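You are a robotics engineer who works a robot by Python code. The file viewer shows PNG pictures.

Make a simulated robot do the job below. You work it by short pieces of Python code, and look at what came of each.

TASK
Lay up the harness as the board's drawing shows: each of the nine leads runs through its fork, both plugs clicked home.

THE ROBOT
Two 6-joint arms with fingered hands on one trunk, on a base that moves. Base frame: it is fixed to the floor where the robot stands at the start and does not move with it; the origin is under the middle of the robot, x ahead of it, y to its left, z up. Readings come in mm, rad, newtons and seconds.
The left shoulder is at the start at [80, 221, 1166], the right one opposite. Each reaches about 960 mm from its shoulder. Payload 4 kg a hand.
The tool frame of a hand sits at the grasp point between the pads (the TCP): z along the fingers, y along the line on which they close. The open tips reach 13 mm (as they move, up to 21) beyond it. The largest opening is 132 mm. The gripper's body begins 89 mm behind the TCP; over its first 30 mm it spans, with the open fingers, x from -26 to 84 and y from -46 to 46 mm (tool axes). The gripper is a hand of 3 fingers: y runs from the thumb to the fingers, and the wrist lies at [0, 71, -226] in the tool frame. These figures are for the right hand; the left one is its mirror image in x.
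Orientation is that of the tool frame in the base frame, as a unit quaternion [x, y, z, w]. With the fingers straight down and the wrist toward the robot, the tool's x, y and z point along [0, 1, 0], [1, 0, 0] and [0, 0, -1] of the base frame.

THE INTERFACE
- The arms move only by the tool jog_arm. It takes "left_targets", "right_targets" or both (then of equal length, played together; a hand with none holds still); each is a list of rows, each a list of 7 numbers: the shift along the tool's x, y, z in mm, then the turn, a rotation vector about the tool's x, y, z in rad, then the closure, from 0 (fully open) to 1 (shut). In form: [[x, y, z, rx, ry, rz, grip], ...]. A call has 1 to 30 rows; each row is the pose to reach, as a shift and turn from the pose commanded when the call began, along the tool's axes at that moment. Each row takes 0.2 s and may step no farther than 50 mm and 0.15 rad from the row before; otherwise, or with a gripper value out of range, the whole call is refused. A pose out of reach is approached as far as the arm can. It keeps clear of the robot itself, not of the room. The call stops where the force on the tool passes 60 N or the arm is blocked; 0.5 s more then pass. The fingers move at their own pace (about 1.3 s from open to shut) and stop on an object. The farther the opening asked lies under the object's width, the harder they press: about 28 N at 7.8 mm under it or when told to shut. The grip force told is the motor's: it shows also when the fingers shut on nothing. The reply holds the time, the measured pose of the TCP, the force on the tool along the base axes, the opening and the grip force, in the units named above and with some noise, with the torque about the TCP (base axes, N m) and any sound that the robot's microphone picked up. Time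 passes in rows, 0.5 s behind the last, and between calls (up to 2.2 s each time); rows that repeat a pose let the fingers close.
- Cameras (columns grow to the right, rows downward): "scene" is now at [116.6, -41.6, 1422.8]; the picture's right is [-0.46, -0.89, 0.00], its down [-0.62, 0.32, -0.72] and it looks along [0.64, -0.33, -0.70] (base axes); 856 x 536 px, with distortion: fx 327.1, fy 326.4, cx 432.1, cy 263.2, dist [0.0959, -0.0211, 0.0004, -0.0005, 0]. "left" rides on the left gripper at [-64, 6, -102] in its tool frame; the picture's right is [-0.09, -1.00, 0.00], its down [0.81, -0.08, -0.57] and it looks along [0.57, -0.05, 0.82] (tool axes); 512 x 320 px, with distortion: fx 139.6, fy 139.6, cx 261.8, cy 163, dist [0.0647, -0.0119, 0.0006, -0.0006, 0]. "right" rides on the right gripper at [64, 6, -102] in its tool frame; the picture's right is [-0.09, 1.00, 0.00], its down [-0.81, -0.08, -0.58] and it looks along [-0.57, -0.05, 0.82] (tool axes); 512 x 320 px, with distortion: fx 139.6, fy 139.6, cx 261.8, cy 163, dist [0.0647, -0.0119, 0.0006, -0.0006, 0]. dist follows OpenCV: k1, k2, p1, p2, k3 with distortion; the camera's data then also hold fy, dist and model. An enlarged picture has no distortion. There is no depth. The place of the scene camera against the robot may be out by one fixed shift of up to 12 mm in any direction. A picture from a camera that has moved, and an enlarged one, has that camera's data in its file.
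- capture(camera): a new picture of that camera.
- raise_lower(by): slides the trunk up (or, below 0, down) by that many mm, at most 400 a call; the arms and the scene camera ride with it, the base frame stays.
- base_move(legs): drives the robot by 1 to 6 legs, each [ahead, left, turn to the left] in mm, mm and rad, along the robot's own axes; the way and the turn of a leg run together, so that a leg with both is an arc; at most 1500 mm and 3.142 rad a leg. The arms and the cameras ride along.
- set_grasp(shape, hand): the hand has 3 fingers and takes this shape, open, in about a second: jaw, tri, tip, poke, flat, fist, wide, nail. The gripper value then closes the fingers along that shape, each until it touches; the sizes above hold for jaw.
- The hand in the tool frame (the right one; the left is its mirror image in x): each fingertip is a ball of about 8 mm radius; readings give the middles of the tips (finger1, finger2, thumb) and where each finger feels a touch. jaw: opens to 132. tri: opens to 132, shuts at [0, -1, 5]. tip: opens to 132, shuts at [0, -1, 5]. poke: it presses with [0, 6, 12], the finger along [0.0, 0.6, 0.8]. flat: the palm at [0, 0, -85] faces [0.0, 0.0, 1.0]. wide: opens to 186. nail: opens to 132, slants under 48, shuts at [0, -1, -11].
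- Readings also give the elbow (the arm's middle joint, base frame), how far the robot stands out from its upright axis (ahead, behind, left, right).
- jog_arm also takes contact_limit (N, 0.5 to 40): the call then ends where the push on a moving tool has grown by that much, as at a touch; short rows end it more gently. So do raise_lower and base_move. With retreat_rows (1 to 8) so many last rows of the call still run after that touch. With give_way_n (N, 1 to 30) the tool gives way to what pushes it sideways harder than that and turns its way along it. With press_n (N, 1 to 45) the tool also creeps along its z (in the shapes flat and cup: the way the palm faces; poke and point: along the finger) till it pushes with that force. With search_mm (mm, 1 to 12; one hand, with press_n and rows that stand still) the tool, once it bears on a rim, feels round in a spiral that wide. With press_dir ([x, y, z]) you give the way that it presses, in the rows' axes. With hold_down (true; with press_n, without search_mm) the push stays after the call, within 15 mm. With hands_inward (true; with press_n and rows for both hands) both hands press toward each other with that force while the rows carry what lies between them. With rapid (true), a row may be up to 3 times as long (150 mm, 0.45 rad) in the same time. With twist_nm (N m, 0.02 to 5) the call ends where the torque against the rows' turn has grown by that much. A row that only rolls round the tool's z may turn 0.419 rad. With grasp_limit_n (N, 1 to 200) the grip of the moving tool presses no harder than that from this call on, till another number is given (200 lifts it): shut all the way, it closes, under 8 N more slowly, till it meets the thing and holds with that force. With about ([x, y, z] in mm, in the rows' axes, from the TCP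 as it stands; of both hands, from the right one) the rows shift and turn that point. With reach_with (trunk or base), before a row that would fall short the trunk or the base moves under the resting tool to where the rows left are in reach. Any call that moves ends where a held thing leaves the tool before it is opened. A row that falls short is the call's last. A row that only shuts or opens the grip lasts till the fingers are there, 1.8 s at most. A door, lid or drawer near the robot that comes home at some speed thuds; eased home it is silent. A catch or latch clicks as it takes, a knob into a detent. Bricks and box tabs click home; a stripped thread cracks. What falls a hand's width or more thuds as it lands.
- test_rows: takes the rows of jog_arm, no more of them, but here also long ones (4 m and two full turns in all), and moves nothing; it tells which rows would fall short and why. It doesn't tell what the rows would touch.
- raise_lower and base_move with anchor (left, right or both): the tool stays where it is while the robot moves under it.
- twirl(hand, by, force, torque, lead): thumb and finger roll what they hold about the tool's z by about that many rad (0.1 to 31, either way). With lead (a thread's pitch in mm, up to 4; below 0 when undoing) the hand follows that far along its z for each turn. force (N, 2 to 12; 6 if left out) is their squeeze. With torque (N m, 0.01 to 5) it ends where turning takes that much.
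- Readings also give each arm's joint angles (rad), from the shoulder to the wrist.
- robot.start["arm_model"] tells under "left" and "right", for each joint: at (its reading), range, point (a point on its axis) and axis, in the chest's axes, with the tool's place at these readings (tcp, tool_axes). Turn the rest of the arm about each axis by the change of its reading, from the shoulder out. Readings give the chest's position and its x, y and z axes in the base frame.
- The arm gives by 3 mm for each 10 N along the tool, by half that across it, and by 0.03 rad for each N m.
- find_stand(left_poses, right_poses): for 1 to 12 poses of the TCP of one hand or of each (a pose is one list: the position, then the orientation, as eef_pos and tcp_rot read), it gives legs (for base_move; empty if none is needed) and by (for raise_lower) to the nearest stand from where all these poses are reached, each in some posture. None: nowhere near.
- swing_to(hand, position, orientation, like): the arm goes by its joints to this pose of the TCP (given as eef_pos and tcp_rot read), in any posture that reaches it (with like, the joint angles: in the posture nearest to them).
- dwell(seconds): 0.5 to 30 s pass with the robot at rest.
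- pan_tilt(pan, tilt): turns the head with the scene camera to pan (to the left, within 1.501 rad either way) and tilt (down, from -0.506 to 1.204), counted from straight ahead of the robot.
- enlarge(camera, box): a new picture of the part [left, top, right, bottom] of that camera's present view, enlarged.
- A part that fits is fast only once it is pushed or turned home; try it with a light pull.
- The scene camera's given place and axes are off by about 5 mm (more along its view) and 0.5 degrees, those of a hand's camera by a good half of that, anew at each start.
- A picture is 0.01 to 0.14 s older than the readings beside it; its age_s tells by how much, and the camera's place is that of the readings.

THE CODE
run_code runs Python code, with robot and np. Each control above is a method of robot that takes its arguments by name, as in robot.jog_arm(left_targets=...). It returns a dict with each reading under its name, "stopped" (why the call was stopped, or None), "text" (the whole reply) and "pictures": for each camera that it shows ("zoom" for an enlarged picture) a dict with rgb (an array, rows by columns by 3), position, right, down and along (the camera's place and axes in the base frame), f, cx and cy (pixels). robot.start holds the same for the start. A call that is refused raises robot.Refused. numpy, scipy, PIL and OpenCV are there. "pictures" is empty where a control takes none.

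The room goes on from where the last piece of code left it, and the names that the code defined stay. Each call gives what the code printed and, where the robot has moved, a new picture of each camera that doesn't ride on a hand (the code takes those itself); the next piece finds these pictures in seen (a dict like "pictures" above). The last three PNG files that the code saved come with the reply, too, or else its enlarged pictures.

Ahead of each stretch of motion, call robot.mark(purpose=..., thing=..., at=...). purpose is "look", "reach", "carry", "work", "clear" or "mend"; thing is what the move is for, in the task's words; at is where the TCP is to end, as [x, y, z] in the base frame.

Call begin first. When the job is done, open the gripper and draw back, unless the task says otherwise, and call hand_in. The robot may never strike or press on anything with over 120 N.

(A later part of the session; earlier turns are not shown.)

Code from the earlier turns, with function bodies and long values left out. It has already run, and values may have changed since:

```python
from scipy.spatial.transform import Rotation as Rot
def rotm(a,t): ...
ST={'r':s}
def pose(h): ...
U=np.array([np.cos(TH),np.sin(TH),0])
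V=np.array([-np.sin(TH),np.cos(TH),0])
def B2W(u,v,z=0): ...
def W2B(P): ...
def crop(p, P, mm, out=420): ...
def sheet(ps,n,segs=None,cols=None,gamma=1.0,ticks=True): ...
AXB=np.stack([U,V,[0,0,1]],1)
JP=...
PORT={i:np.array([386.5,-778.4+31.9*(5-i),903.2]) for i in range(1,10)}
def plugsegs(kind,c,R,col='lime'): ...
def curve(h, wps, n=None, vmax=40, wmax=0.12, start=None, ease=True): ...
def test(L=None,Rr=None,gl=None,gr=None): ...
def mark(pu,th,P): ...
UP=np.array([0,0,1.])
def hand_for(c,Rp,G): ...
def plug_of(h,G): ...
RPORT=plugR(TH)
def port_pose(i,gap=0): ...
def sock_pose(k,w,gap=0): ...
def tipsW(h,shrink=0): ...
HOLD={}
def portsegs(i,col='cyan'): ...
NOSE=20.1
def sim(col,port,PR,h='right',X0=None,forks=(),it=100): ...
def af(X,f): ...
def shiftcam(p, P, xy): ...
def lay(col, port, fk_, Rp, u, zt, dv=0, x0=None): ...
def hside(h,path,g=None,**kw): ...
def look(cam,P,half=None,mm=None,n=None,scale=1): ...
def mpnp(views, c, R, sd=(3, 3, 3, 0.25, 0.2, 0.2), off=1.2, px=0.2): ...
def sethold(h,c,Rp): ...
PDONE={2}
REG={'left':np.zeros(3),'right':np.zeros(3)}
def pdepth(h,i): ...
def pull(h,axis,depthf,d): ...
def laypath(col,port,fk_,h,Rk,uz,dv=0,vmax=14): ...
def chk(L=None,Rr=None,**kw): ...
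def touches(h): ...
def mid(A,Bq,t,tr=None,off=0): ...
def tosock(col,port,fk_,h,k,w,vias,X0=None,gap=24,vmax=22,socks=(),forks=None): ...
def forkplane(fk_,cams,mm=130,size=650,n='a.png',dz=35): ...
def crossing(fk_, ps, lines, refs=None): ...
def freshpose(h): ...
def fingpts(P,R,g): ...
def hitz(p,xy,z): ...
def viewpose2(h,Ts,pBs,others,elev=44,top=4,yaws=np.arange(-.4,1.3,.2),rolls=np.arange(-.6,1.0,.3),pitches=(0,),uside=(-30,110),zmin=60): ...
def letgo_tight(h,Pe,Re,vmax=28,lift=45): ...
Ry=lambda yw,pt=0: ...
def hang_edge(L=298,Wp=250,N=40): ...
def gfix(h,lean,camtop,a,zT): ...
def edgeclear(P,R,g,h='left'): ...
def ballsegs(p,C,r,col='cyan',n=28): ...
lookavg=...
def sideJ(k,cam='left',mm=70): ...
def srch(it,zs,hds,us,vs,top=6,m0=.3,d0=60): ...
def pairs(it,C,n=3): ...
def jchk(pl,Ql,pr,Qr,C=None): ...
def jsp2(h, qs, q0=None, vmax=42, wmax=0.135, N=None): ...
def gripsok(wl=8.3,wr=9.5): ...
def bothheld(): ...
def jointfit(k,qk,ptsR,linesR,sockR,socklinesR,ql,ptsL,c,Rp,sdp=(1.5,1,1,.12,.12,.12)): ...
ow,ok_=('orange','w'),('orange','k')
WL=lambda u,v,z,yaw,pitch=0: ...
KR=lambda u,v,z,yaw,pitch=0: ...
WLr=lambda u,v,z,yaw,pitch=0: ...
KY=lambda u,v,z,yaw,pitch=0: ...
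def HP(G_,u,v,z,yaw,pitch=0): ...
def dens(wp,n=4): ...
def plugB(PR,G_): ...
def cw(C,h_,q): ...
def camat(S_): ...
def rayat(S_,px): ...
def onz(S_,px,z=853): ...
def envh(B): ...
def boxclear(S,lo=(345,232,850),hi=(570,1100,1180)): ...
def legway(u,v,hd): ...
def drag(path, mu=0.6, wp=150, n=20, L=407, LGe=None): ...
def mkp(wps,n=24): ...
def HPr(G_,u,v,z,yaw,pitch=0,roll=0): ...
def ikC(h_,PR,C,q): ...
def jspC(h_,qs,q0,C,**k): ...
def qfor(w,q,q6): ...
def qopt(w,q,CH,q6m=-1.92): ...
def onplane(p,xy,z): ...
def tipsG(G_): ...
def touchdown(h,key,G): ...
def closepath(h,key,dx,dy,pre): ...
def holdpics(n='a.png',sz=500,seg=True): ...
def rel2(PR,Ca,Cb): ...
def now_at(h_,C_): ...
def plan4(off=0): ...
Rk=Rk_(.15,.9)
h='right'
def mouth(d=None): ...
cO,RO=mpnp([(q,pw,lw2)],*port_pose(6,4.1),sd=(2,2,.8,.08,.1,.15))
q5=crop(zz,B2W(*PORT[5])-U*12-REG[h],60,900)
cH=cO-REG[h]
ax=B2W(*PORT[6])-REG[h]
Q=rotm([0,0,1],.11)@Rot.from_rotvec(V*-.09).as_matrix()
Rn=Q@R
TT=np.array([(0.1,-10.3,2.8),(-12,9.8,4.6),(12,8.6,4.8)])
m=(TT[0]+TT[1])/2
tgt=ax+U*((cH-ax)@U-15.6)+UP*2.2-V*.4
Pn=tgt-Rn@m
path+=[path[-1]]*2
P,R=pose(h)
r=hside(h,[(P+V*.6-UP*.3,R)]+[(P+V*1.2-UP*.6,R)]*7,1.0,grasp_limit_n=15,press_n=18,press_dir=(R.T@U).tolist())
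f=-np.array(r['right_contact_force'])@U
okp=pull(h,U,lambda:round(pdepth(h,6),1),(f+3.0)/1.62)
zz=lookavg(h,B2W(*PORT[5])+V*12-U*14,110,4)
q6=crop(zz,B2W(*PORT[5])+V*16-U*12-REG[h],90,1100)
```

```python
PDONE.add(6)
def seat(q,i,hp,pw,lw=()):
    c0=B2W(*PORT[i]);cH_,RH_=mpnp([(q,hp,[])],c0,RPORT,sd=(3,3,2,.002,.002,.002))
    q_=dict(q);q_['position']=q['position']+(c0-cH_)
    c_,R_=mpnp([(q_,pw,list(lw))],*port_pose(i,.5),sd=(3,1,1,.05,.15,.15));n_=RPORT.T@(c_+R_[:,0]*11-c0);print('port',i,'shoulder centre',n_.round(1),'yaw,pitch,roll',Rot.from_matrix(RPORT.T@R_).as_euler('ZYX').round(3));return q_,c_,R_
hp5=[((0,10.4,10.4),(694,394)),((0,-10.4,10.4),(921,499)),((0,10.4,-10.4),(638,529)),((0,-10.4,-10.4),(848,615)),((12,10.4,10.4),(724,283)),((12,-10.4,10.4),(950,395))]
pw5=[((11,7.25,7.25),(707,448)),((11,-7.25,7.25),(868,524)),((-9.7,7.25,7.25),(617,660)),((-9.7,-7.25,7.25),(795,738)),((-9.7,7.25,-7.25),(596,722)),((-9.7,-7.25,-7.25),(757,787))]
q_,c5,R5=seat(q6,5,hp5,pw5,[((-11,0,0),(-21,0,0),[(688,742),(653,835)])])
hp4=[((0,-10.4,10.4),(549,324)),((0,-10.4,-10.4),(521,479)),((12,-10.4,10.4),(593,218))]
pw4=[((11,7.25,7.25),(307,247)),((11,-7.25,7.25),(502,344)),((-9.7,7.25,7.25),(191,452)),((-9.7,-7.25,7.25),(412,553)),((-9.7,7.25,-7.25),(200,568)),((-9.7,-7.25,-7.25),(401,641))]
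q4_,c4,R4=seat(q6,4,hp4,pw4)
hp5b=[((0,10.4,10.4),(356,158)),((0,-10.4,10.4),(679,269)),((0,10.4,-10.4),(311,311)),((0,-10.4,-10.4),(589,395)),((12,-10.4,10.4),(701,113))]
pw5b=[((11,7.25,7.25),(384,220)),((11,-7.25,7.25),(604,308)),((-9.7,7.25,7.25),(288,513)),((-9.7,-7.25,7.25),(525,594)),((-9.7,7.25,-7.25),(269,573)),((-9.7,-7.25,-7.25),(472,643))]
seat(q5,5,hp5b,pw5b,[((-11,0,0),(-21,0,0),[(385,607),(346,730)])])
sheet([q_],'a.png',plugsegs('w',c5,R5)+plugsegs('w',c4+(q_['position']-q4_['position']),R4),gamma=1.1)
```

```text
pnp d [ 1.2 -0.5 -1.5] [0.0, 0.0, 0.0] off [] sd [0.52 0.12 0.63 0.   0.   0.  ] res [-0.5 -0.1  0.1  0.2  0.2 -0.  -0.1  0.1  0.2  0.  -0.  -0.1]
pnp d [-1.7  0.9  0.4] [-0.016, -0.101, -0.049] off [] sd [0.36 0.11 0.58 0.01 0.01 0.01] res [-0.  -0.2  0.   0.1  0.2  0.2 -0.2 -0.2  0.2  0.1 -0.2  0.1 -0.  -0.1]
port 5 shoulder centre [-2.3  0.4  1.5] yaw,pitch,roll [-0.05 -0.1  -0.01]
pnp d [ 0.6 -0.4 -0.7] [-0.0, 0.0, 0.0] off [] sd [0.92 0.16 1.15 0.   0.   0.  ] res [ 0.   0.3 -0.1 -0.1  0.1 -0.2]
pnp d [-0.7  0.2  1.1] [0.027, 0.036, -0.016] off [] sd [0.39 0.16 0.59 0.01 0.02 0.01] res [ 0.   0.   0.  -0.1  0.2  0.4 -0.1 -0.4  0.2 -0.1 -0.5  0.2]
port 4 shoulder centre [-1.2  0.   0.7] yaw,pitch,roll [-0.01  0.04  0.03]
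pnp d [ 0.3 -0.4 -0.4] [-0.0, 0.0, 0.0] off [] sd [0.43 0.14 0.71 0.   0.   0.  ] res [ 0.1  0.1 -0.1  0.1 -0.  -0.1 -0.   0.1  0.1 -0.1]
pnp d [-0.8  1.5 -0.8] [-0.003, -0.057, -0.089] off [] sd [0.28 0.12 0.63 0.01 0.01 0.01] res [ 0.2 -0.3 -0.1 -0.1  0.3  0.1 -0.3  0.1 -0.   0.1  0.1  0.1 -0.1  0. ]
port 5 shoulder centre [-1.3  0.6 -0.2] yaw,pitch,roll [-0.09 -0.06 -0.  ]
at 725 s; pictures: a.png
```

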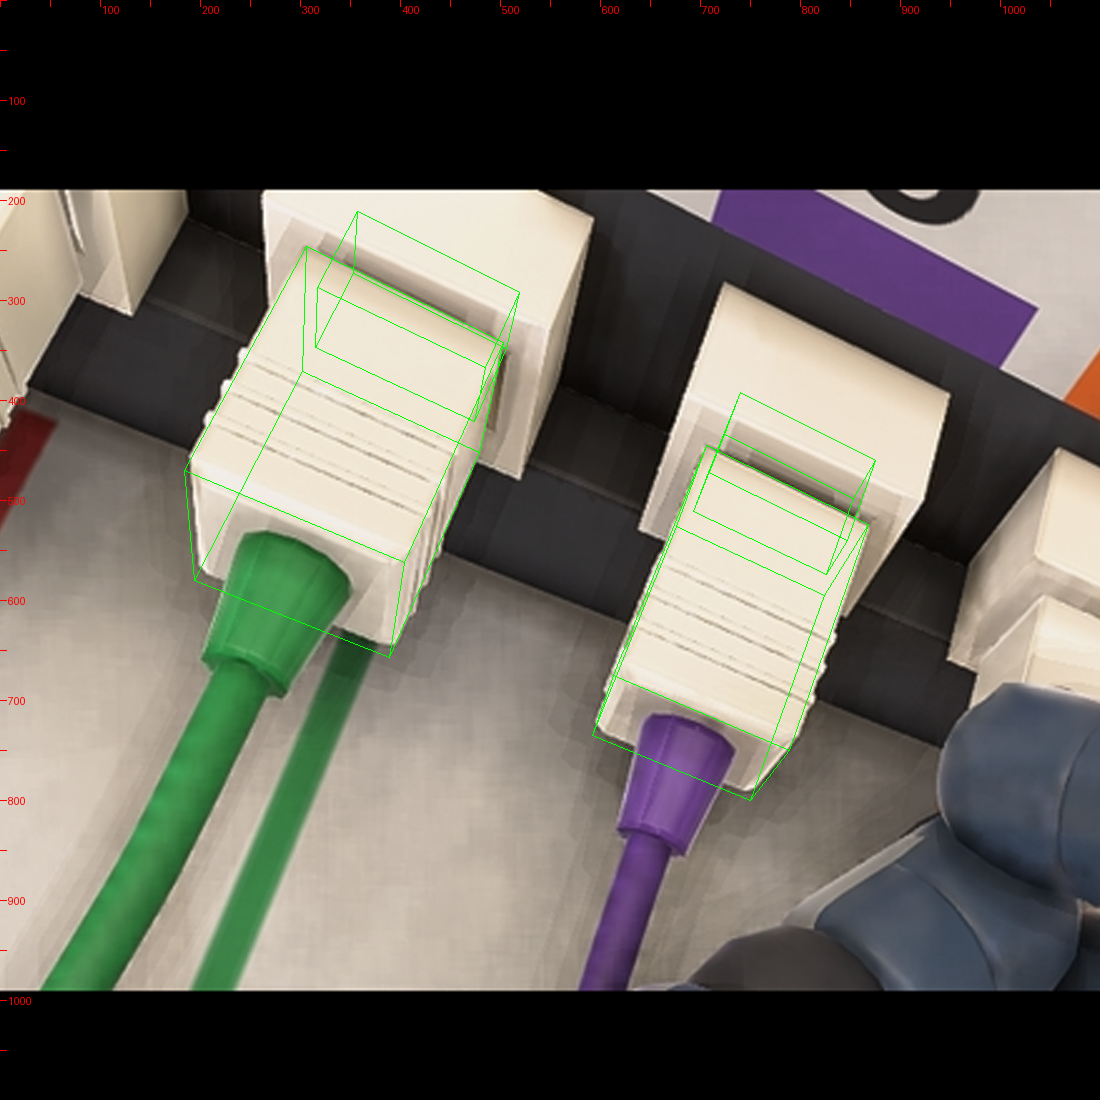

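```python
freshpose('left');c,Rp=plug_of('left',HOLD['left']);zbc=crop(lookavg('left',c,55,5),c,36,800);sheet([zbc],'a.png',plugsegs('k' if ok_[1]=='k' else ok_[1],c,Rp),gamma=.6);sethold('left',c,Rp);touches('left');print(ST['r']['left_fingertips'])
zs=look('scene',B2W(260,-790,900),mm=260);sheet([zs],'b.png')
```

```text
tips [[-3.4, -13.7, 3.7], [2.9, 10.5, 16.7], [-3.1, 13.5, 4.4]]
left contacts on plug [[-3.6, -8.9, 5.1], [-4.0, 7.2, 4.5]]
[[-11.5, 13.0, 5.1], [11.5, -2.2, -0.5], [1.3, -10.9, 3.7]]
at 725 s; pictures: a.png, b.png
```

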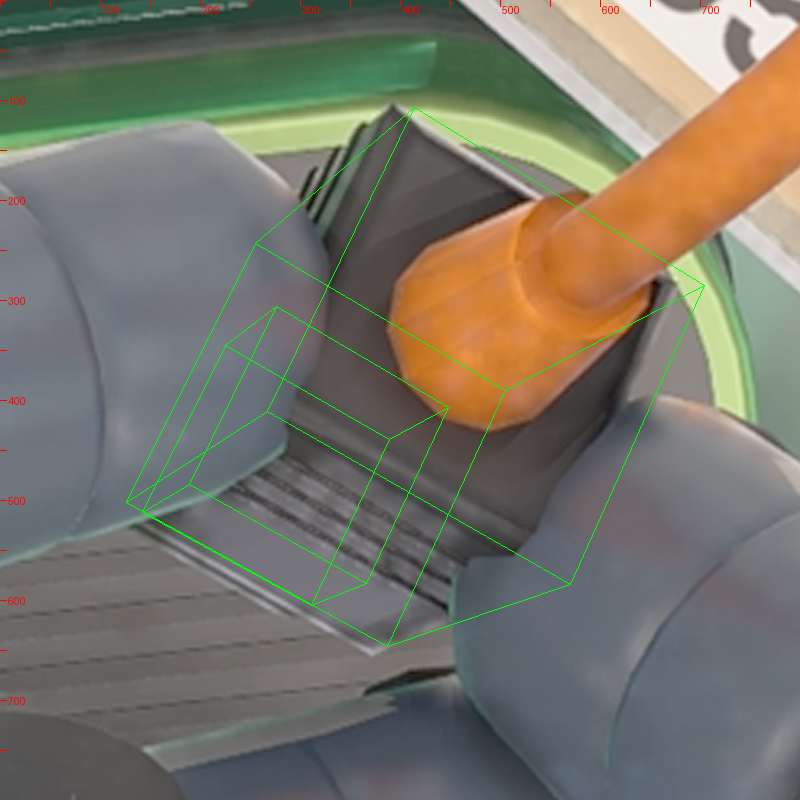

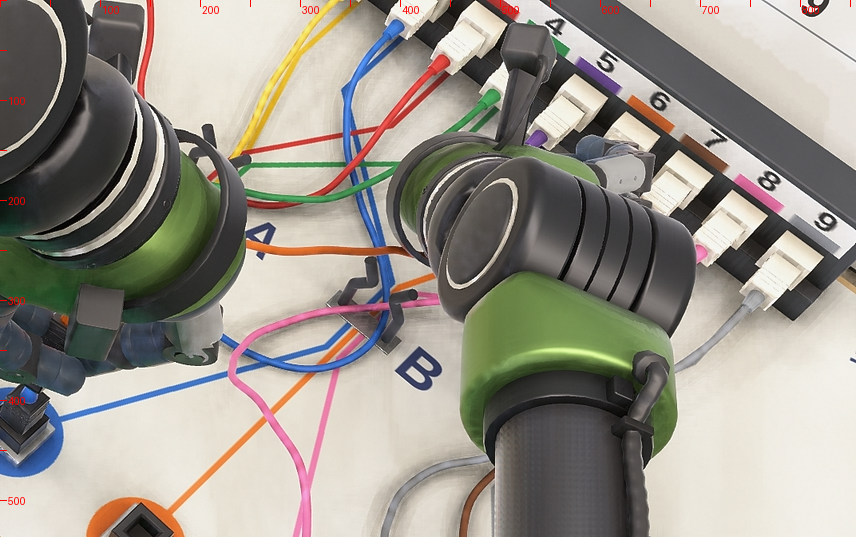

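```python
h='right';P,R=pose(h);RG5=AXB@np.array([.7,-.8,-.4]);ax5=B2W(*PORT[5])-RG5
tgt=ax5-U*(11+1.3+16.6)+V*2.3+UP*.3;P5=tgt-Rn@m
S=(P-U*1.5+UP*1,R)
path=[(P+U*.5,R),(P+UP*.5,R),S]+curve(h,[(P-U*6+UP*17+V*2,R),((P+P5)/2-U*6+UP*24,Rn),(P5-U*4+UP*16-V*1,Rn),(P5-U*1,Rn)],vmax=10,start=S)
print([(AXB.T@(p[0]-P)).round().tolist() for p in path]);ok=chk(None,path)&test(None,path,None,.89)
if ok:
    HOLD.pop(h,None);mark('mend','purple white plug (tilted by the thumb)',P5);r=hside(h,path,[.96,.92,.895]+[.89]*(len(path)-3),contact_limit=5);print(freshpose(h))
    zz=lookavg(h,B2W(*PORT[5])-U*14,130,4);q6=crop(zz,B2W(*PORT[5])-V*8-U*14-RG5,100,1100);q6['position']=q6['position']+RG5;sheet([q6],'a.png',plugsegs('w',*port_pose(5,0))+plugsegs('w',*port_pose(6,0))+portsegs(5),gamma=1.1)
    print([(RPORT.T@(t-ax5+U*12.3)).round(1).tolist() for t,_ in tipsW(h)])
```

```text
[[1.0, 0.0, 0.0], [0.0, 0.0, 0.0], [-2.0, -0.0, 1.0], [-4.0, 0.0, 9.0], [-6.0, 2.0, 17.0], [-5.0, 12.0, 22.0], [-3.0, 24.0, 21.0], [-1.0, 32.0, 14.0], [1.0, 33.0, 6.0], [2.0, 33.0, -2.0]]
right 10 rows; joint margin 0.44@9 jump 0.06 clear tips 19@9 fingers 32 body 49 cam 118 arm 165 q_end [ 0.21  0.23  0.    1.07  0.17 -0.59  1.3 ]
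arm-arm 77@7
right plug clearance min -19@9 end -19
test: every row is in reach
t 729.0 stopped  ['stops so far: 1']
  right [ 354.1 -771.8  908.9] F(uvz) [-1.3 -0.1  1.3] w 14.6 g 0.1 miss [-1.9  0.1 -1.1] 0.008
[ 1.5 -1.3  0.5]
[[-4.0, -3.0, 18.3], [-17.2, -14.4, 1.8], [-18.0, 17.3, -4.5]]
at 729 s; pictures: scene, a.png
```

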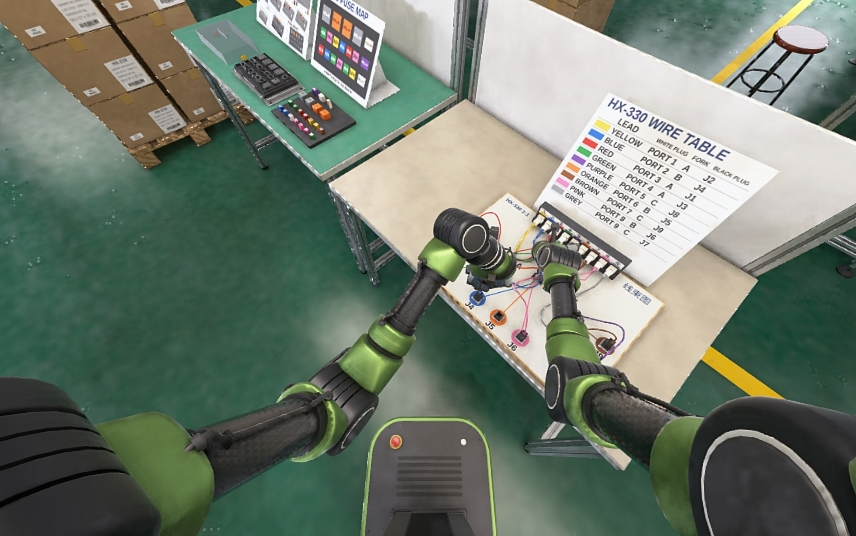

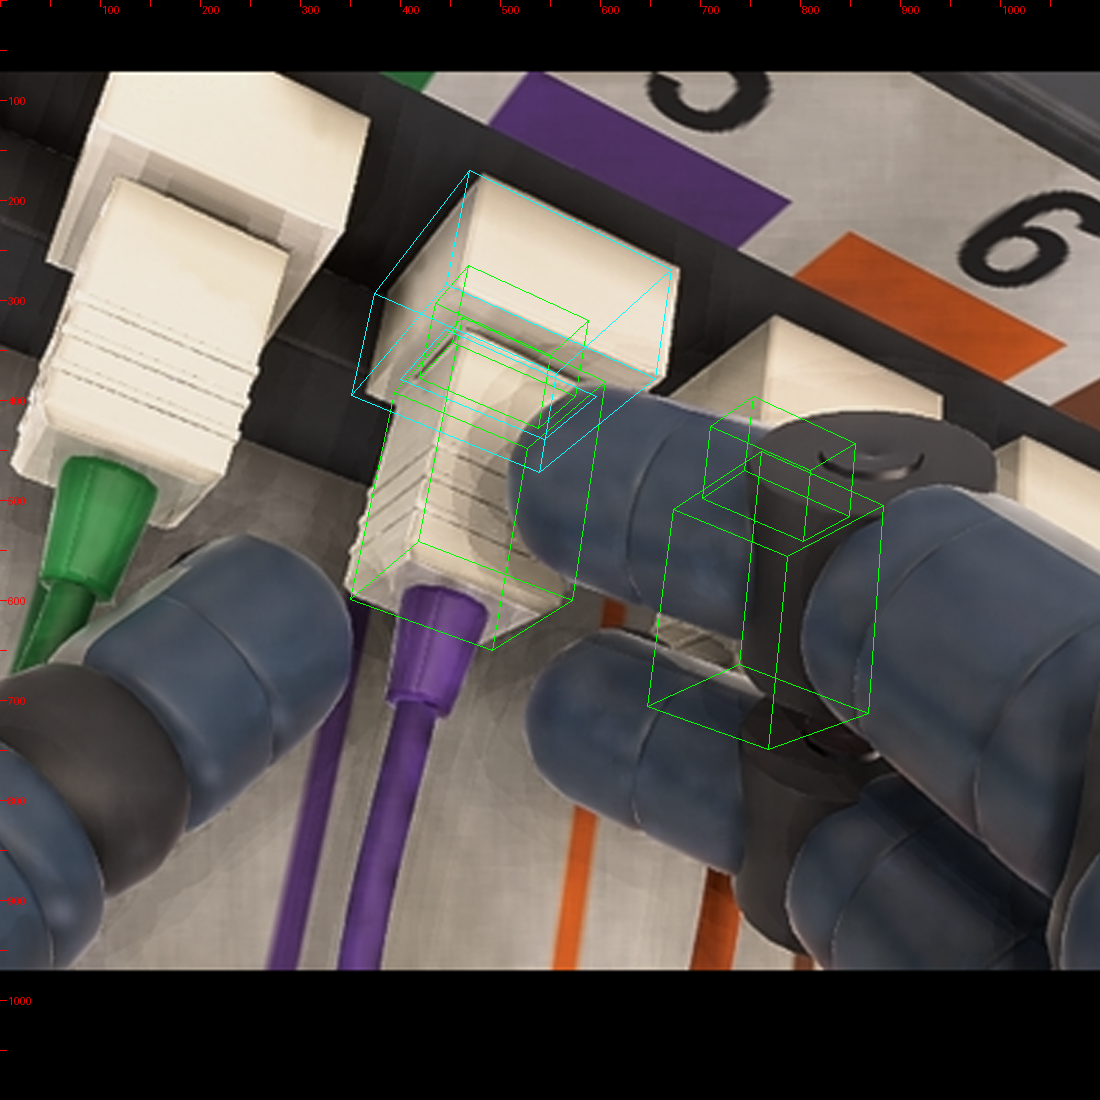

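```python
P,R=pose(h);mark('mend','purple white plug: press home again',P+U*3)
r=hside(h,[(P+U*.4,R),(P+U*.8+UP*.3,R),(P+U*1-V*1+UP*1,R)],[.93,.965,.985],grasp_limit_n=15)
P,R=pose(h);r=hside(h,[(P-V*.6+UP*.3,R)]+[(P-V*1.2+UP*.6,R)]*6,.985,press_n=17,press_dir=(R.T@U).tolist());print(freshpose(h),np.array(ST['r']['right_fingertips']).tolist())
zz=lookavg(h,B2W(*PORT[5])-U*14,100,4);q6=crop(zz,B2W(*PORT[5])-U*14-RG5,70,1000);q6['position']=q6['position']+RG5;sheet([q6],'a.png',portsegs(5)+plugsegs('w',*port_pose(5,0)),gamma=1.1)
```

```text
t 730.9 stopped  ['right_touch: [[6.9, 3.5, 15.0], -, -]', 'stops so far: 1']
  right [ 355.3 -772.9  911.1] F(uvz) [-0.8 -0.8  1.6] w 1.5 g 13.4 miss [-1.3  1.3  0.7] 0.007
t 732.7 stopped  ['right_mean force: [-14.75, 3.71, 3.98]', 'right_touch: [[7.5, -2.3, 9.4], [-9.1, -0.8, 7.5], [-0.2, -5.7, 9.5]]', 'stops so far: 1']
  right [ 356.  -774.3  910.6] F(uvz) [-16.7   0.9   5.1] w 0.7 g 15.0 miss [ 0.7 -0.2 -1.1] 0.009
[1.2 0.4 1.1] [[11.9, 0.8, 3.5], [-12.1, 3.9, 3.9], [0.3, -7.8, 1.1]]
at 733 s; pictures: scene, a.png
```

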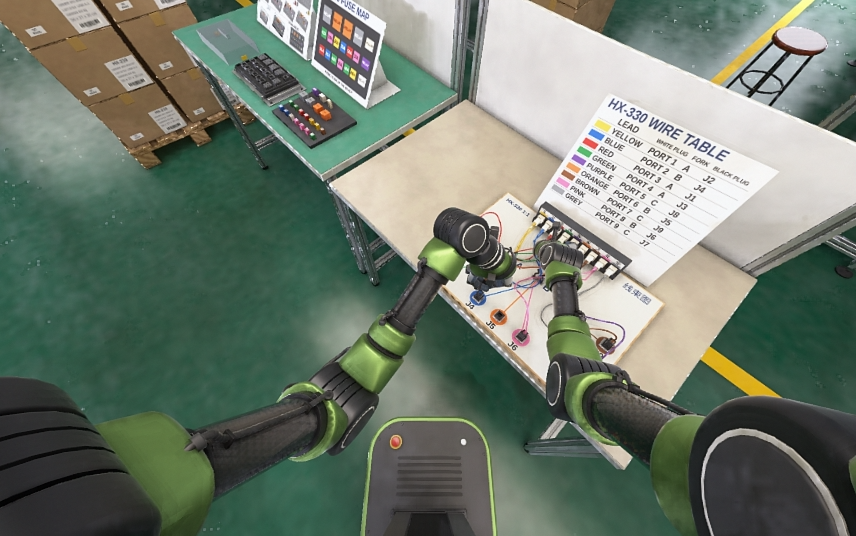

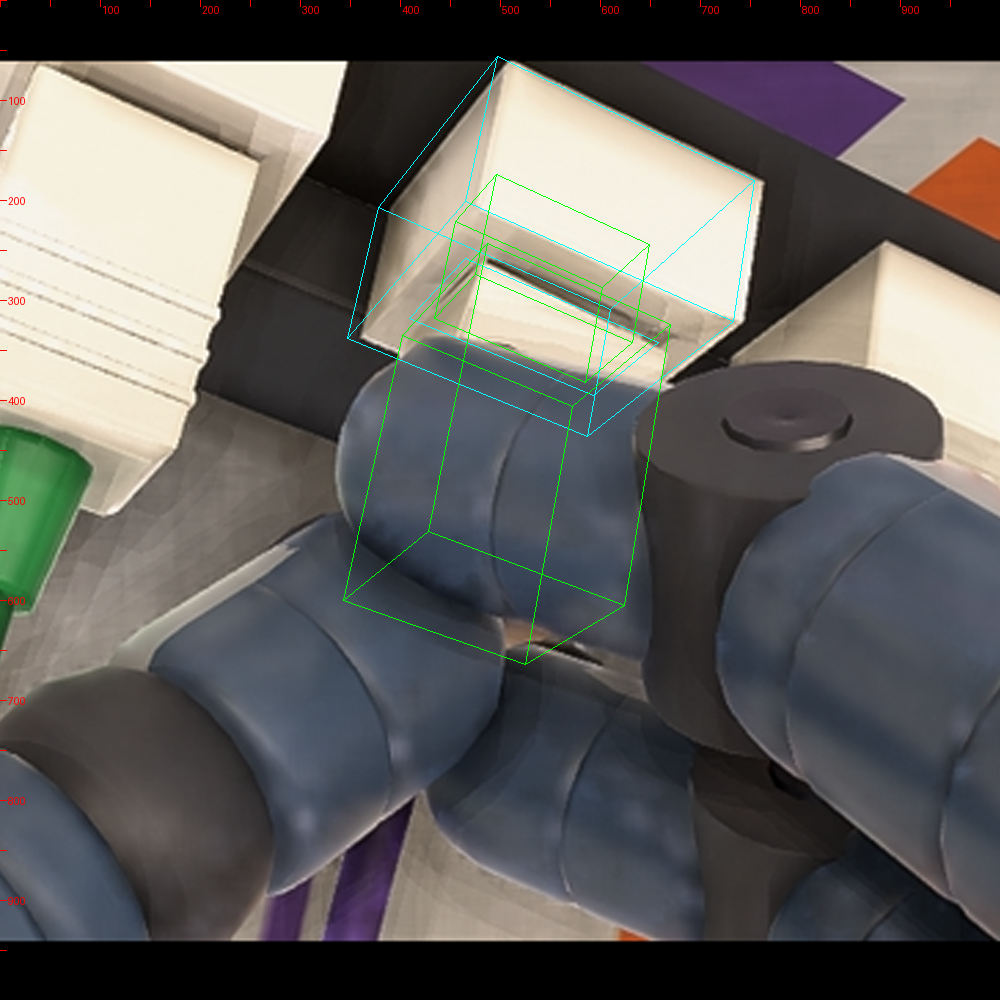

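```python
P,R=pose(h);print([(RPORT.T@(t-ax5+V*1.0+U*12.3)).round(1).tolist() for t,_ in tipsW(h)],[(RPORT.T@(P+R@np.array(t)-ax5+V*1.0+U*12.3)).round(1).tolist() for t in[[7.5,-2.3,9.4],[-9.1,-.8,7.5],[-.2,-5.7,9.5]]])
r=hside(h,[(P+UP*a+V*.3*a,R) for a in(.5,1.2,2,2.7,3,3,3,3)],.955,press_n=18,press_dir=(R.T@U).tolist());print(freshpose(h),np.array(ST['r']['right_fingertips']).tolist())
P,R=pose(h);print([(RPORT.T@(t-ax5+V*1.0+U*12.3)).round(1).tolist() for t,_ in tipsW(h)])
zz=lookavg(h,B2W(*PORT[5])-U*14,100,4);q6=crop(zz,B2W(*PORT[5])-U*14-RG5,70,1000);q6['position']=q6['position']+RG5+V*1.0;sheet([q6],'a.png',portsegs(5)+plugsegs('w',*port_pose(5,0)),gamma=1.1)
```

```text
[[-6.9, 9.9, 14.4], [-18.7, -5.3, -0.2], [-17.0, 11.4, 3.9]] [[-5.1, 9.5, 6.6], [-15.2, -0.2, -2.6], [-9.9, 8.4, -0.2]]
t 735.4 stopped  ['right_mean force: [-13.7, 3.0, 0.23]', 'right_touch: [-, [-8.1, 5.8, 10.9], -]', 'stops so far: 1']
  right [ 356.9 -774.7  911.5] F(uvz) [-15.    1.6  -0.6] w 5.4 g 0.1 miss [-0.4 -1.7 -3.2] 0.007
[0.3 1.7 0.9] [[11.4, 10.5, 4.3], [-11.2, 8.8, 4.3], [-0.2, -11.5, 4.7]]
[[-4.3, 2.2, 19.0], [-17.0, -8.1, 3.2], [-15.2, 14.7, 0.4]]
at 735 s; pictures: scene, a.png
```

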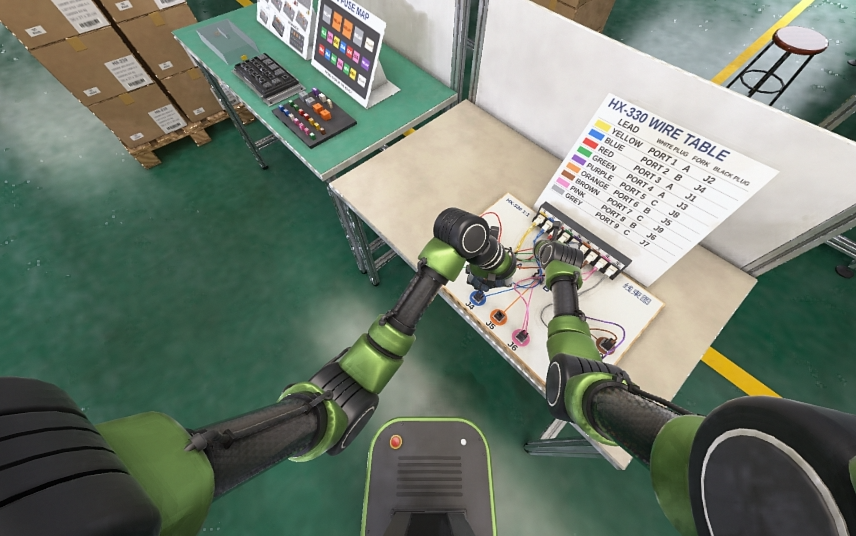

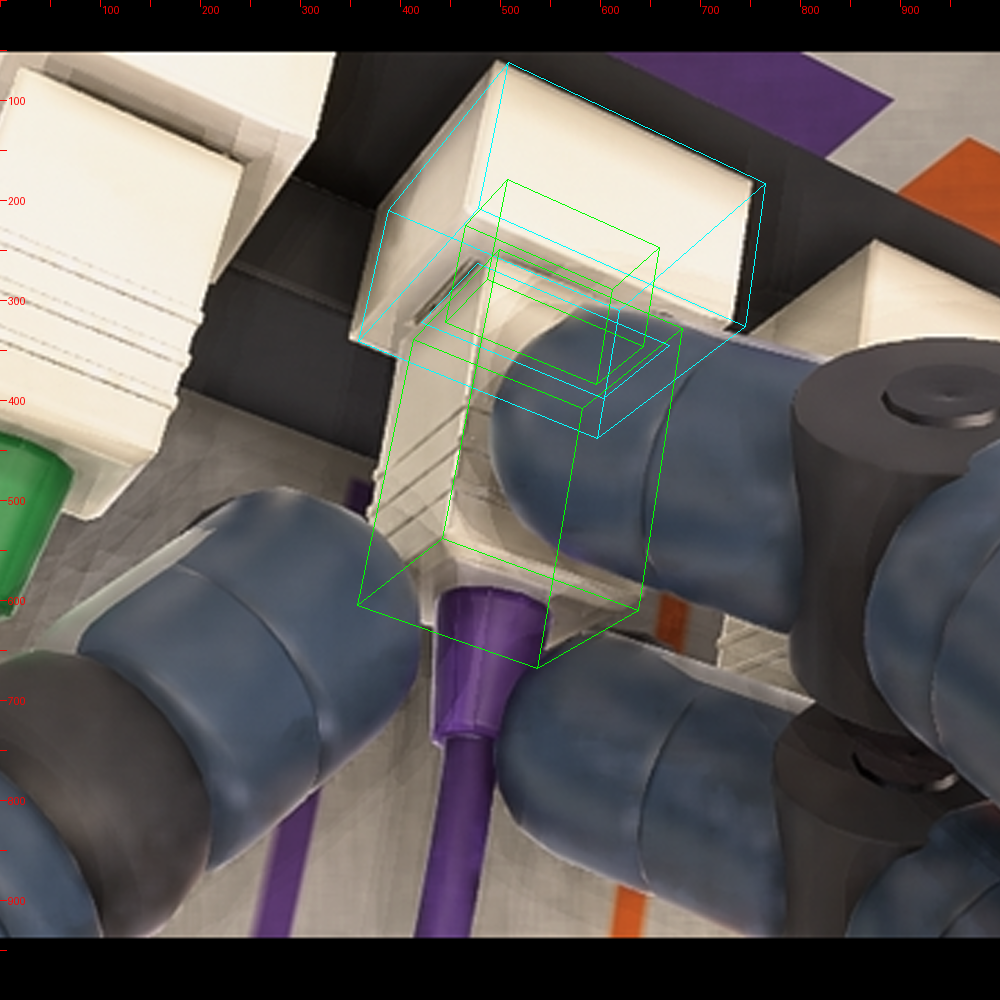

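```python
GK_=HOLD['left'];A2=lay('orange',6,'B',Rk,-5,885)
others=[pose('left'),hand_for(A2[0],Rk,GK_),hand_for(*sock_pose('J5',-U,0),GK_),hand_for(*sock_pose('J5',-U,60),GK_)]
Ts=[B2W(*JP['J5'])+UP*10,B2W(227,-778.6,915)]
pBs=[(u,v,z_) for u in(120,170,220,270) for v in(-900,-950,-1000) for z_ in(1020,1060,1100)]
VP=viewpose2('right',Ts,pBs,others,elev=50,top=8,yaws=np.arange(0,1.7,.2),rolls=np.arange(-.9,1.0,.3),pitches=(0,.25),uside=(-30,170),zmin=70)
```

```text
(np.float64(2.56), (220, -950, 1020), np.float64(0.6), np.float64(0.3), 0.25, [194.0, -941.0, 1137.0], [([72.0, 185.0], 48, 321), ([160.0, 89.0], 53, 277)], np.float64(0.2), 163)
(np.float64(2.67), (220, -900, 1020), np.float64(1.0), np.float64(0.6), 0.25, [208.0, -913.0, 1139.0], [([140.0, 182.0], 49, 316), ([215.0, 110.0], 59, 262)], np.float64(0.21), 146)
(np.float64(2.73), (220, -900, 1020), np.float64(1.0), np.float64(0.3), 0, [177.0, -926.0, 1130.0], [([100.0, 169.0], 50, 301), ([216.0, 119.0], 54, 265)], np.float64(0.24), 144)
(np.float64(2.73), (220, -950, 1020), np.float64(0.8), np.float64(0.6), 0.25, [206.0, -961.0, 1139.0], [([121.0, 189.0], 45, 338), ([181.0, 104.0], 51, 290)], np.float64(0.24), 170)
(np.float64(2.74), (220, -950, 1020), np.float64(0.8), np.float64(0.3), 0, [173.0, -967.0, 1130.0], [([69.0, 171.0], 46, 321), ([183.0, 104.0], 48, 291)], np.float64(0.19), 168)
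(np.float64(2.74), (220, -950, 1020), np.float64(0.8), np.float64(0.3), 0.25, [193.0, -946.0, 1137.0], [([75.0, 150.0], 47, 323), ([179.0, 76.0], 52, 281)], np.float64(0.18), 169)
(np.float64(2.77), (220, -950, 1020), np.float64(0.8), np.float64(0.6), 0, [185.0, -981.0, 1131.0], [([121.0, 207.0], 44, 336), ([192.0, 127.0], 46, 299)], np.float64(0.18), 169)
(np.float64(2.83), (220, -1000, 1060), np.float64(0.4), np.float64(0.3), 0.25, [196.0, -986.0, 1177.0], [([72.0, 199.0], 48, 376), ([129.0, 103.0], 51, 336)], np.float64(0.17), 205)
at 735 s; pictures: none, as the robot has not moved
```

```python
h='right';P,R=pose(h);Pe,Re=VP[2]
S=(P-U*13+UP*4+V*.5,R)
path=[(P-U*5,R),(P-U*9.5,R),S]+curve(h,[(P-U*22+UP*36,R),mid((P,R),(Pe,Re),.45,.35,UP*48),(Pe,Re)],vmax=26,start=S)
print([W2B(p[0]).round().tolist() for p in path]);ok=chk(None,path)&test(None,path,None,.835)
if ok:
    mark('clear','purple white plug',Pe);r=hside(h,path,[.95,.92,.9,.895,.88]+[.835]*(len(path)-5));print(freshpose(h))
    ps=forkplane('B',('scene','right'),mm=130,size=650)
    zs=lookavg('scene',B2W(*PORT[5])-U*15,190,4);sheet([zs],'b.png',None,gamma=1.2)
```

```text
[[352.0, -773.0, 912.0], [348.0, -773.0, 912.0], [344.0, -772.0, 916.0], [341.0, -772.0, 931.0], [335.0, -773.0, 948.0], [327.0, -781.0, 968.0], [315.0, -801.0, 990.0], [300.0, -824.0, 1006.0], [284.0, -843.0, 1012.0], [267.0, -860.0, 1016.0], [250.0, -876.0, 1018.0], [233.0, -889.0, 1020.0], [220.0, -900.0, 1020.0]]
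right 13 rows; joint margin 0.24@12 jump 0.20 clear tips 21@0 fingers 34 body 33 cam 122 arm 168 q_end [ 0.85 -0.12  0.    1.77  0.91 -1.77  0.16]
arm-arm 68@4
test: every row is in reach
t 738.5 stopped  ['stops so far: 1']
  right [ 227.8 -900.4 1019.7] F(uvz) [ 0.8 -0.6  0. ] w 21.6 g 0.0 miss [ 7.8 -0.4 -0.3] 0.016
[ 0.3 -0.9  0. ]
at 739 s; pictures: scene, a.png, b.png
```

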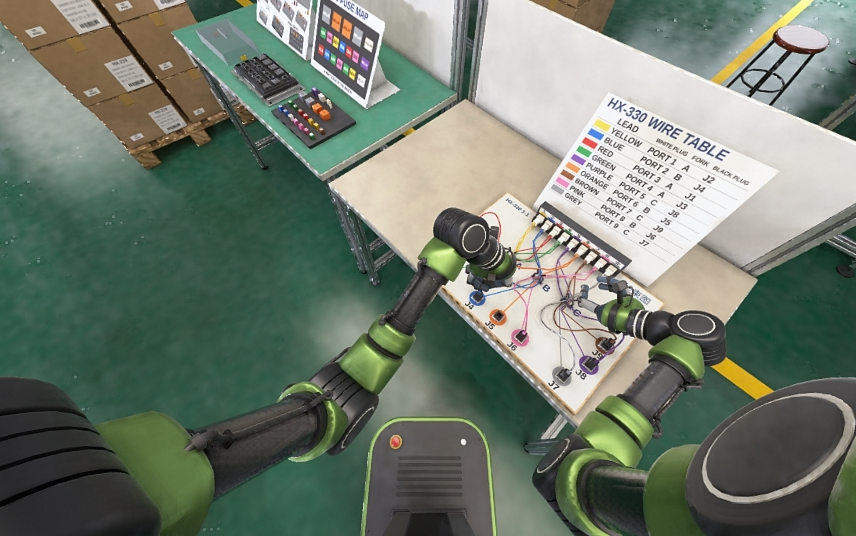

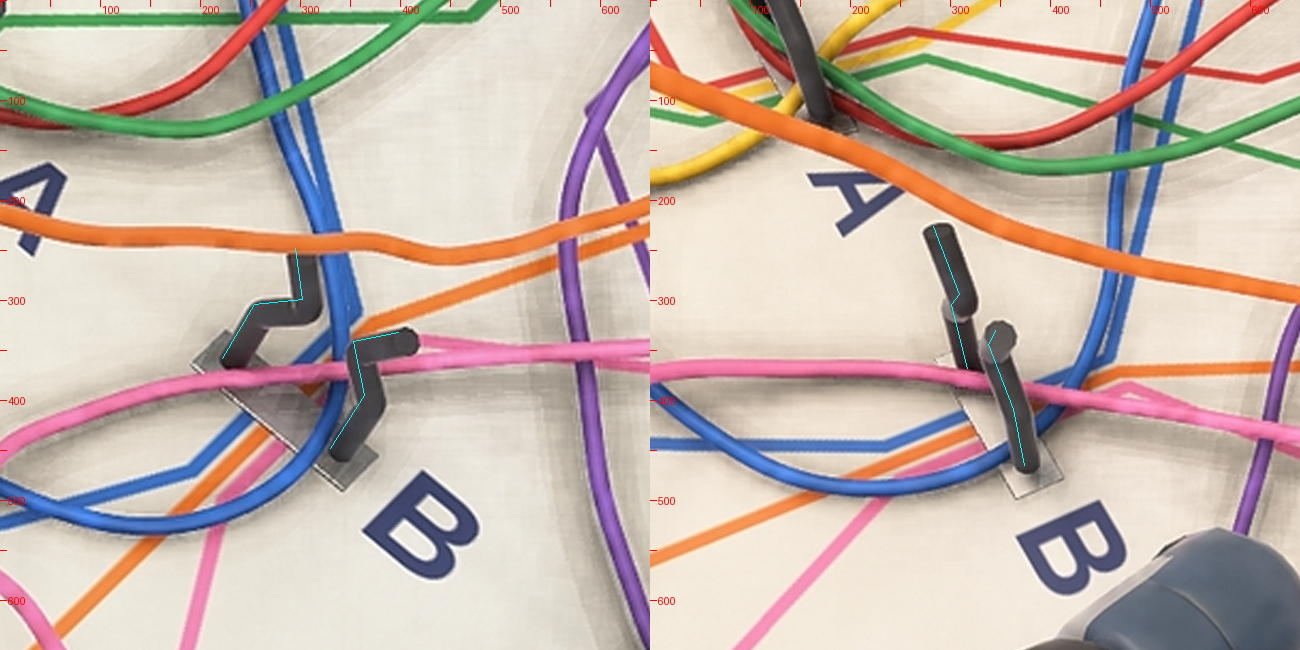

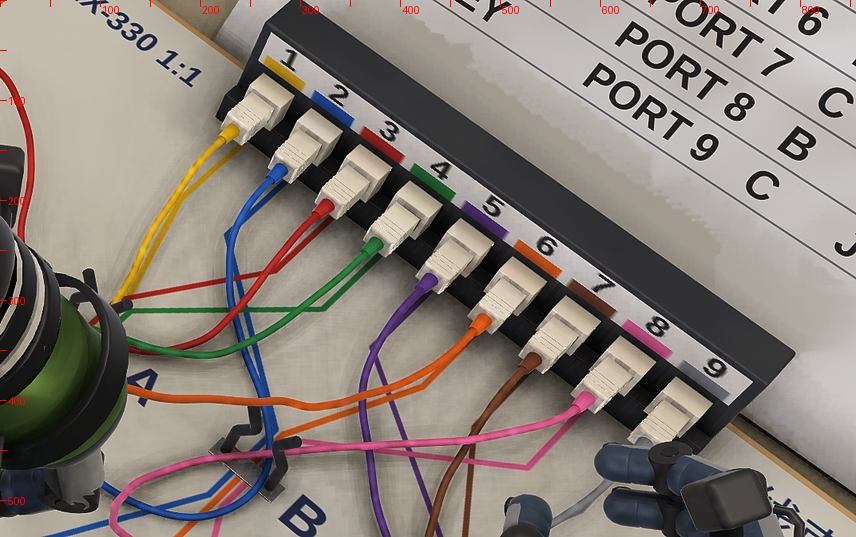

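```python
h='left';freshpose(h)
crossing('B',ps,[[(230,238),(370,243)],[(250,181),(380,238)]],refs=[[(301,254),(406,341)],[(288,231),(350,336)]])
X=sim('orange',6,pose(h),h,None,(),it=200);print(af(X,'B'),plugB(pose(h),HOLD[h]))
sg=[(B2W(*a),B2W(*b),'lime') for a,b in zip(X,X[1:])]
pp=[shiftcam(p_,[B2W(227,-778.6+12.8,921),B2W(227,-778.6-12.8,921)],np.array(rf,float))[0] for p_,rf in zip(ps,[[(301,254),(406,341)],[(288,231),(350,336)]])]
sheet(pp,'a.png',sg)
wp=laypath('orange',6,'B',h,Rk,[(8,925),(2,905),(-5,885)])
```

```text
dv 1.0 z 938.9 slant 12 slope 44 plane angle 8
(-0.9, 942.3, 21.0) [  14.   -726.   1070.     -2.99    0.9    -0.  ]
  [   8. -721. 1046.] ((0.0, 925.1, 22.0), 23)
  [   2. -720. 1016.] ((0.1, 905.1, 23.0), -46)
  [  -5. -722.  979.] ((-0.0, 885.1, 23.0), -86)
at 739 s; pictures: a.png
```

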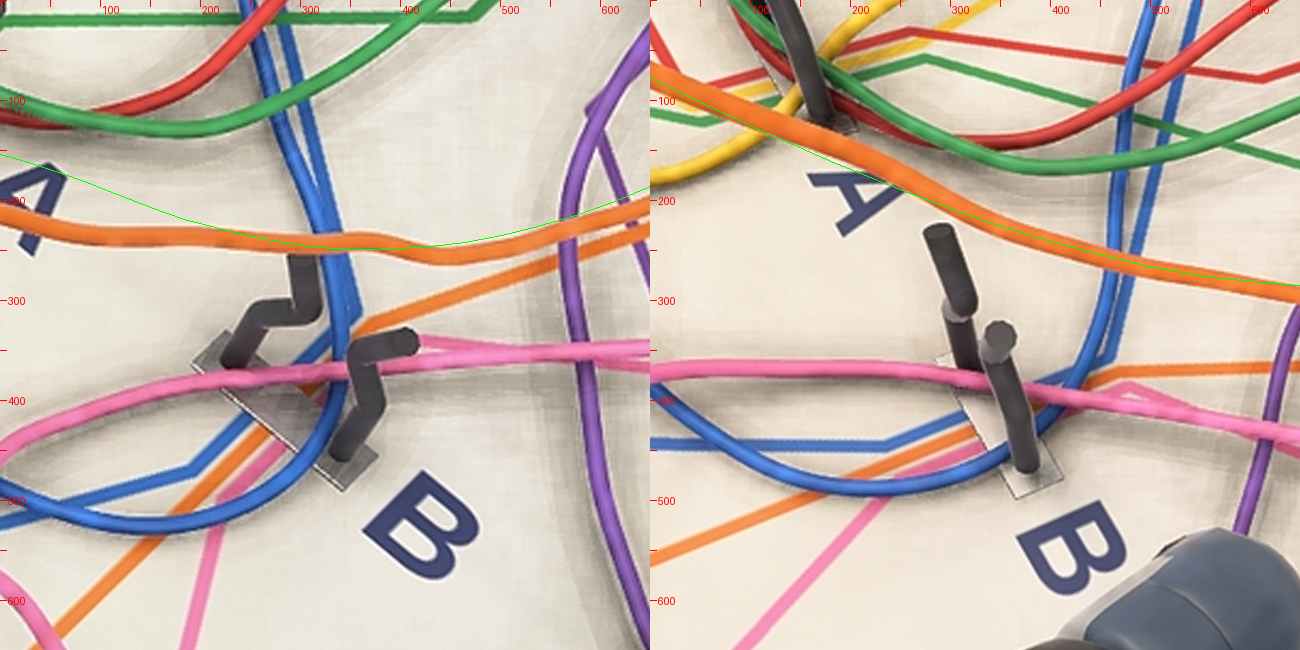

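```python
path=curve(h,wp,vmax=13);ok=chk(path,None)&test(path,None);print(len(path))
if ok:
    mark('work','orange lead into fork B',path[-1][0]);r=hside(h,path,contact_limit=6) if 0 else hside(h,path);print(freshpose(h))
    ps=forkplane('B',('scene','right'),mm=130,size=650)
    zr=look('right',B2W(120,-770,930),mm=330);zs=look('scene',B2W(120,-770,930),mm=330);sheet([zs,crop(zr,B2W(120,-770,930),300,536)],'b.png')
```

```text
left 8 rows; joint margin 0.46@0 jump 0.03 clear tips 107@7 fingers 143 body 200 cam 150 arm 1126 q_end [-0.63  0.14  0.    1.61  0.61 -1.37  1.95]
arm-arm 195@0
left plug clearance min 105@7 end 105
test: every row is in reach
8
t 740.7 stopped  ['left_touch: [[-9.3, 8.9, 4.0], -, [-1.8, -5.5, 2.9]]', 'stops so far: 1']
  left [  -9.9 -725.6  987.5] F(uvz) [-0.  -0.4 -0.3] w 6.4 g 21.7 miss [ 0.2  0.5 -0.5] 0.002
[-1.5 -0.3 -0.3]
at 741 s; pictures: scene, a.png, b.png
```

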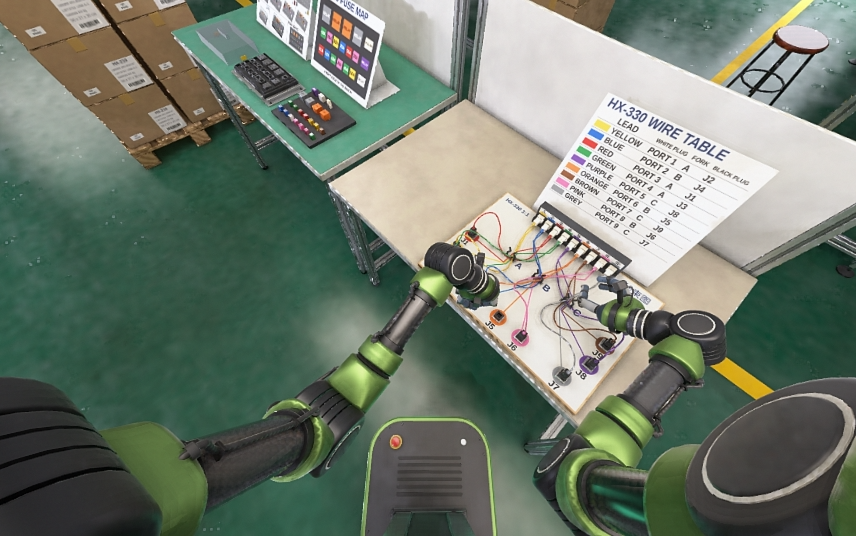

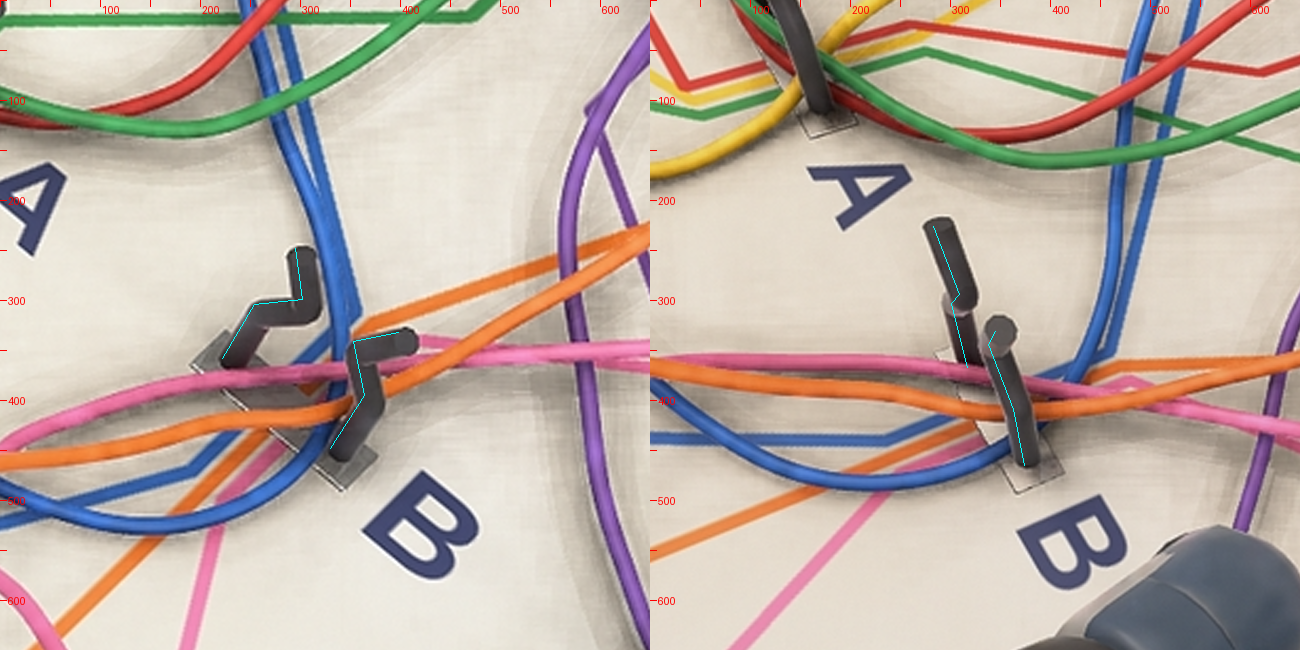

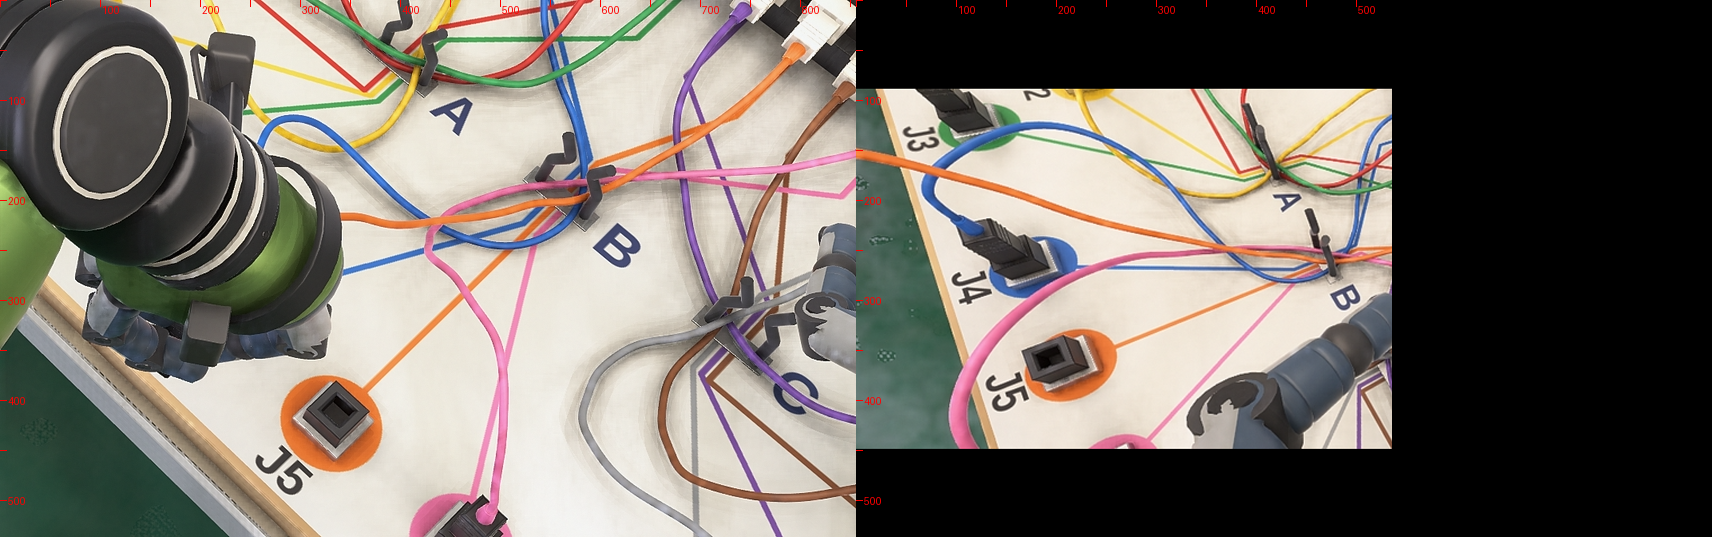

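```python
freshpose(h);c,Rp=plug_of(h,HOLD[h]);zbc=crop(lookavg(h,c,55,5),c,36,800);sheet([zbc],'a.png',plugsegs('k',c,Rp),gamma=.6);print(ST['r']['left_fingertips'])
for vias in([(15,-738,972,.35),(42,-766,958,.78)],[(12,-745,965,.4),(38,-772,950,.8)]):
    path,X=tosock('orange',6,'B',h,'J5',-U,vias,gap=22,vmax=18,socks=('J4','J6'));print(len(path));chk(path,None)
```

```text
[[-11.5, 13.0, 5.1], [11.5, -2.2, -0.5], [1.3, -10.9, 3.7]]
[  15. -738.  972.] (2.1, 877.4, 26.0) ten -167 {'J4': (35, 119), 'J6': (124, 116)}
[  42. -766.  958.] (8.8, 877.5, 32.0) ten -211 {'J4': (58, 117), 'J6': (93, 89)}
[  52. -779.  922.] (8.8, 873.4, 34.0) ten -226 {'J4': (59, 91), 'J6': (80, 54)}
[[354, -810, 903], [321, -808, 896], [290, -801, 885], [260, -789, 876], [230, -772, 873], [204, -753, 880], [180, -735, 896], [159, -724, 920], [137, -721, 946], [114, -729, 969], [88, -746, 980], [64, -767, 972], [52, -779, 944]]
7
left 7 rows; joint margin 0.55@6 jump 0.19 clear tips 25@6 fingers 60 body 117 cam 150 arm 1044 q_end [-0.72 -0.01  0.    1.36  1.25 -0.7   0.92]
arm-arm 157@5
left plug clearance min 12@6 end 12
[  12. -745.  965.] (-0.3, 875.6, 24.0) ten -172 {'J4': (42, 114), 'J6': (117, 110)}
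[  38. -772.  950.] (8.8, 876.1, 30.0) ten -208 {'J4': (61, 111), 'J6': (87, 81)}
[  52. -779.  922.] (8.8, 873.4, 34.0) ten -226 {'J4': (59, 91), 'J6': (80, 54)}
[[354, -810, 903], [321, -808, 896], [290, -801, 885], [260, -789, 876], [230, -772, 873], [204, -753, 880], [180, -735, 896], [159, -724, 920], [137, -721, 946], [114, -729, 969], [88, -746, 980], [64, -767, 972], [52, -779, 944]]
7
left 7 rows; joint margin 0.55@6 jump 0.21 clear tips 25@6 fingers 60 body 117 cam 151 arm 1044 q_end [-0.72 -0.01  0.    1.36  1.25 -0.7   0.92]
arm-arm 159@5
left plug clearance min 12@6 end 12
at 741 s; pictures: a.png
```

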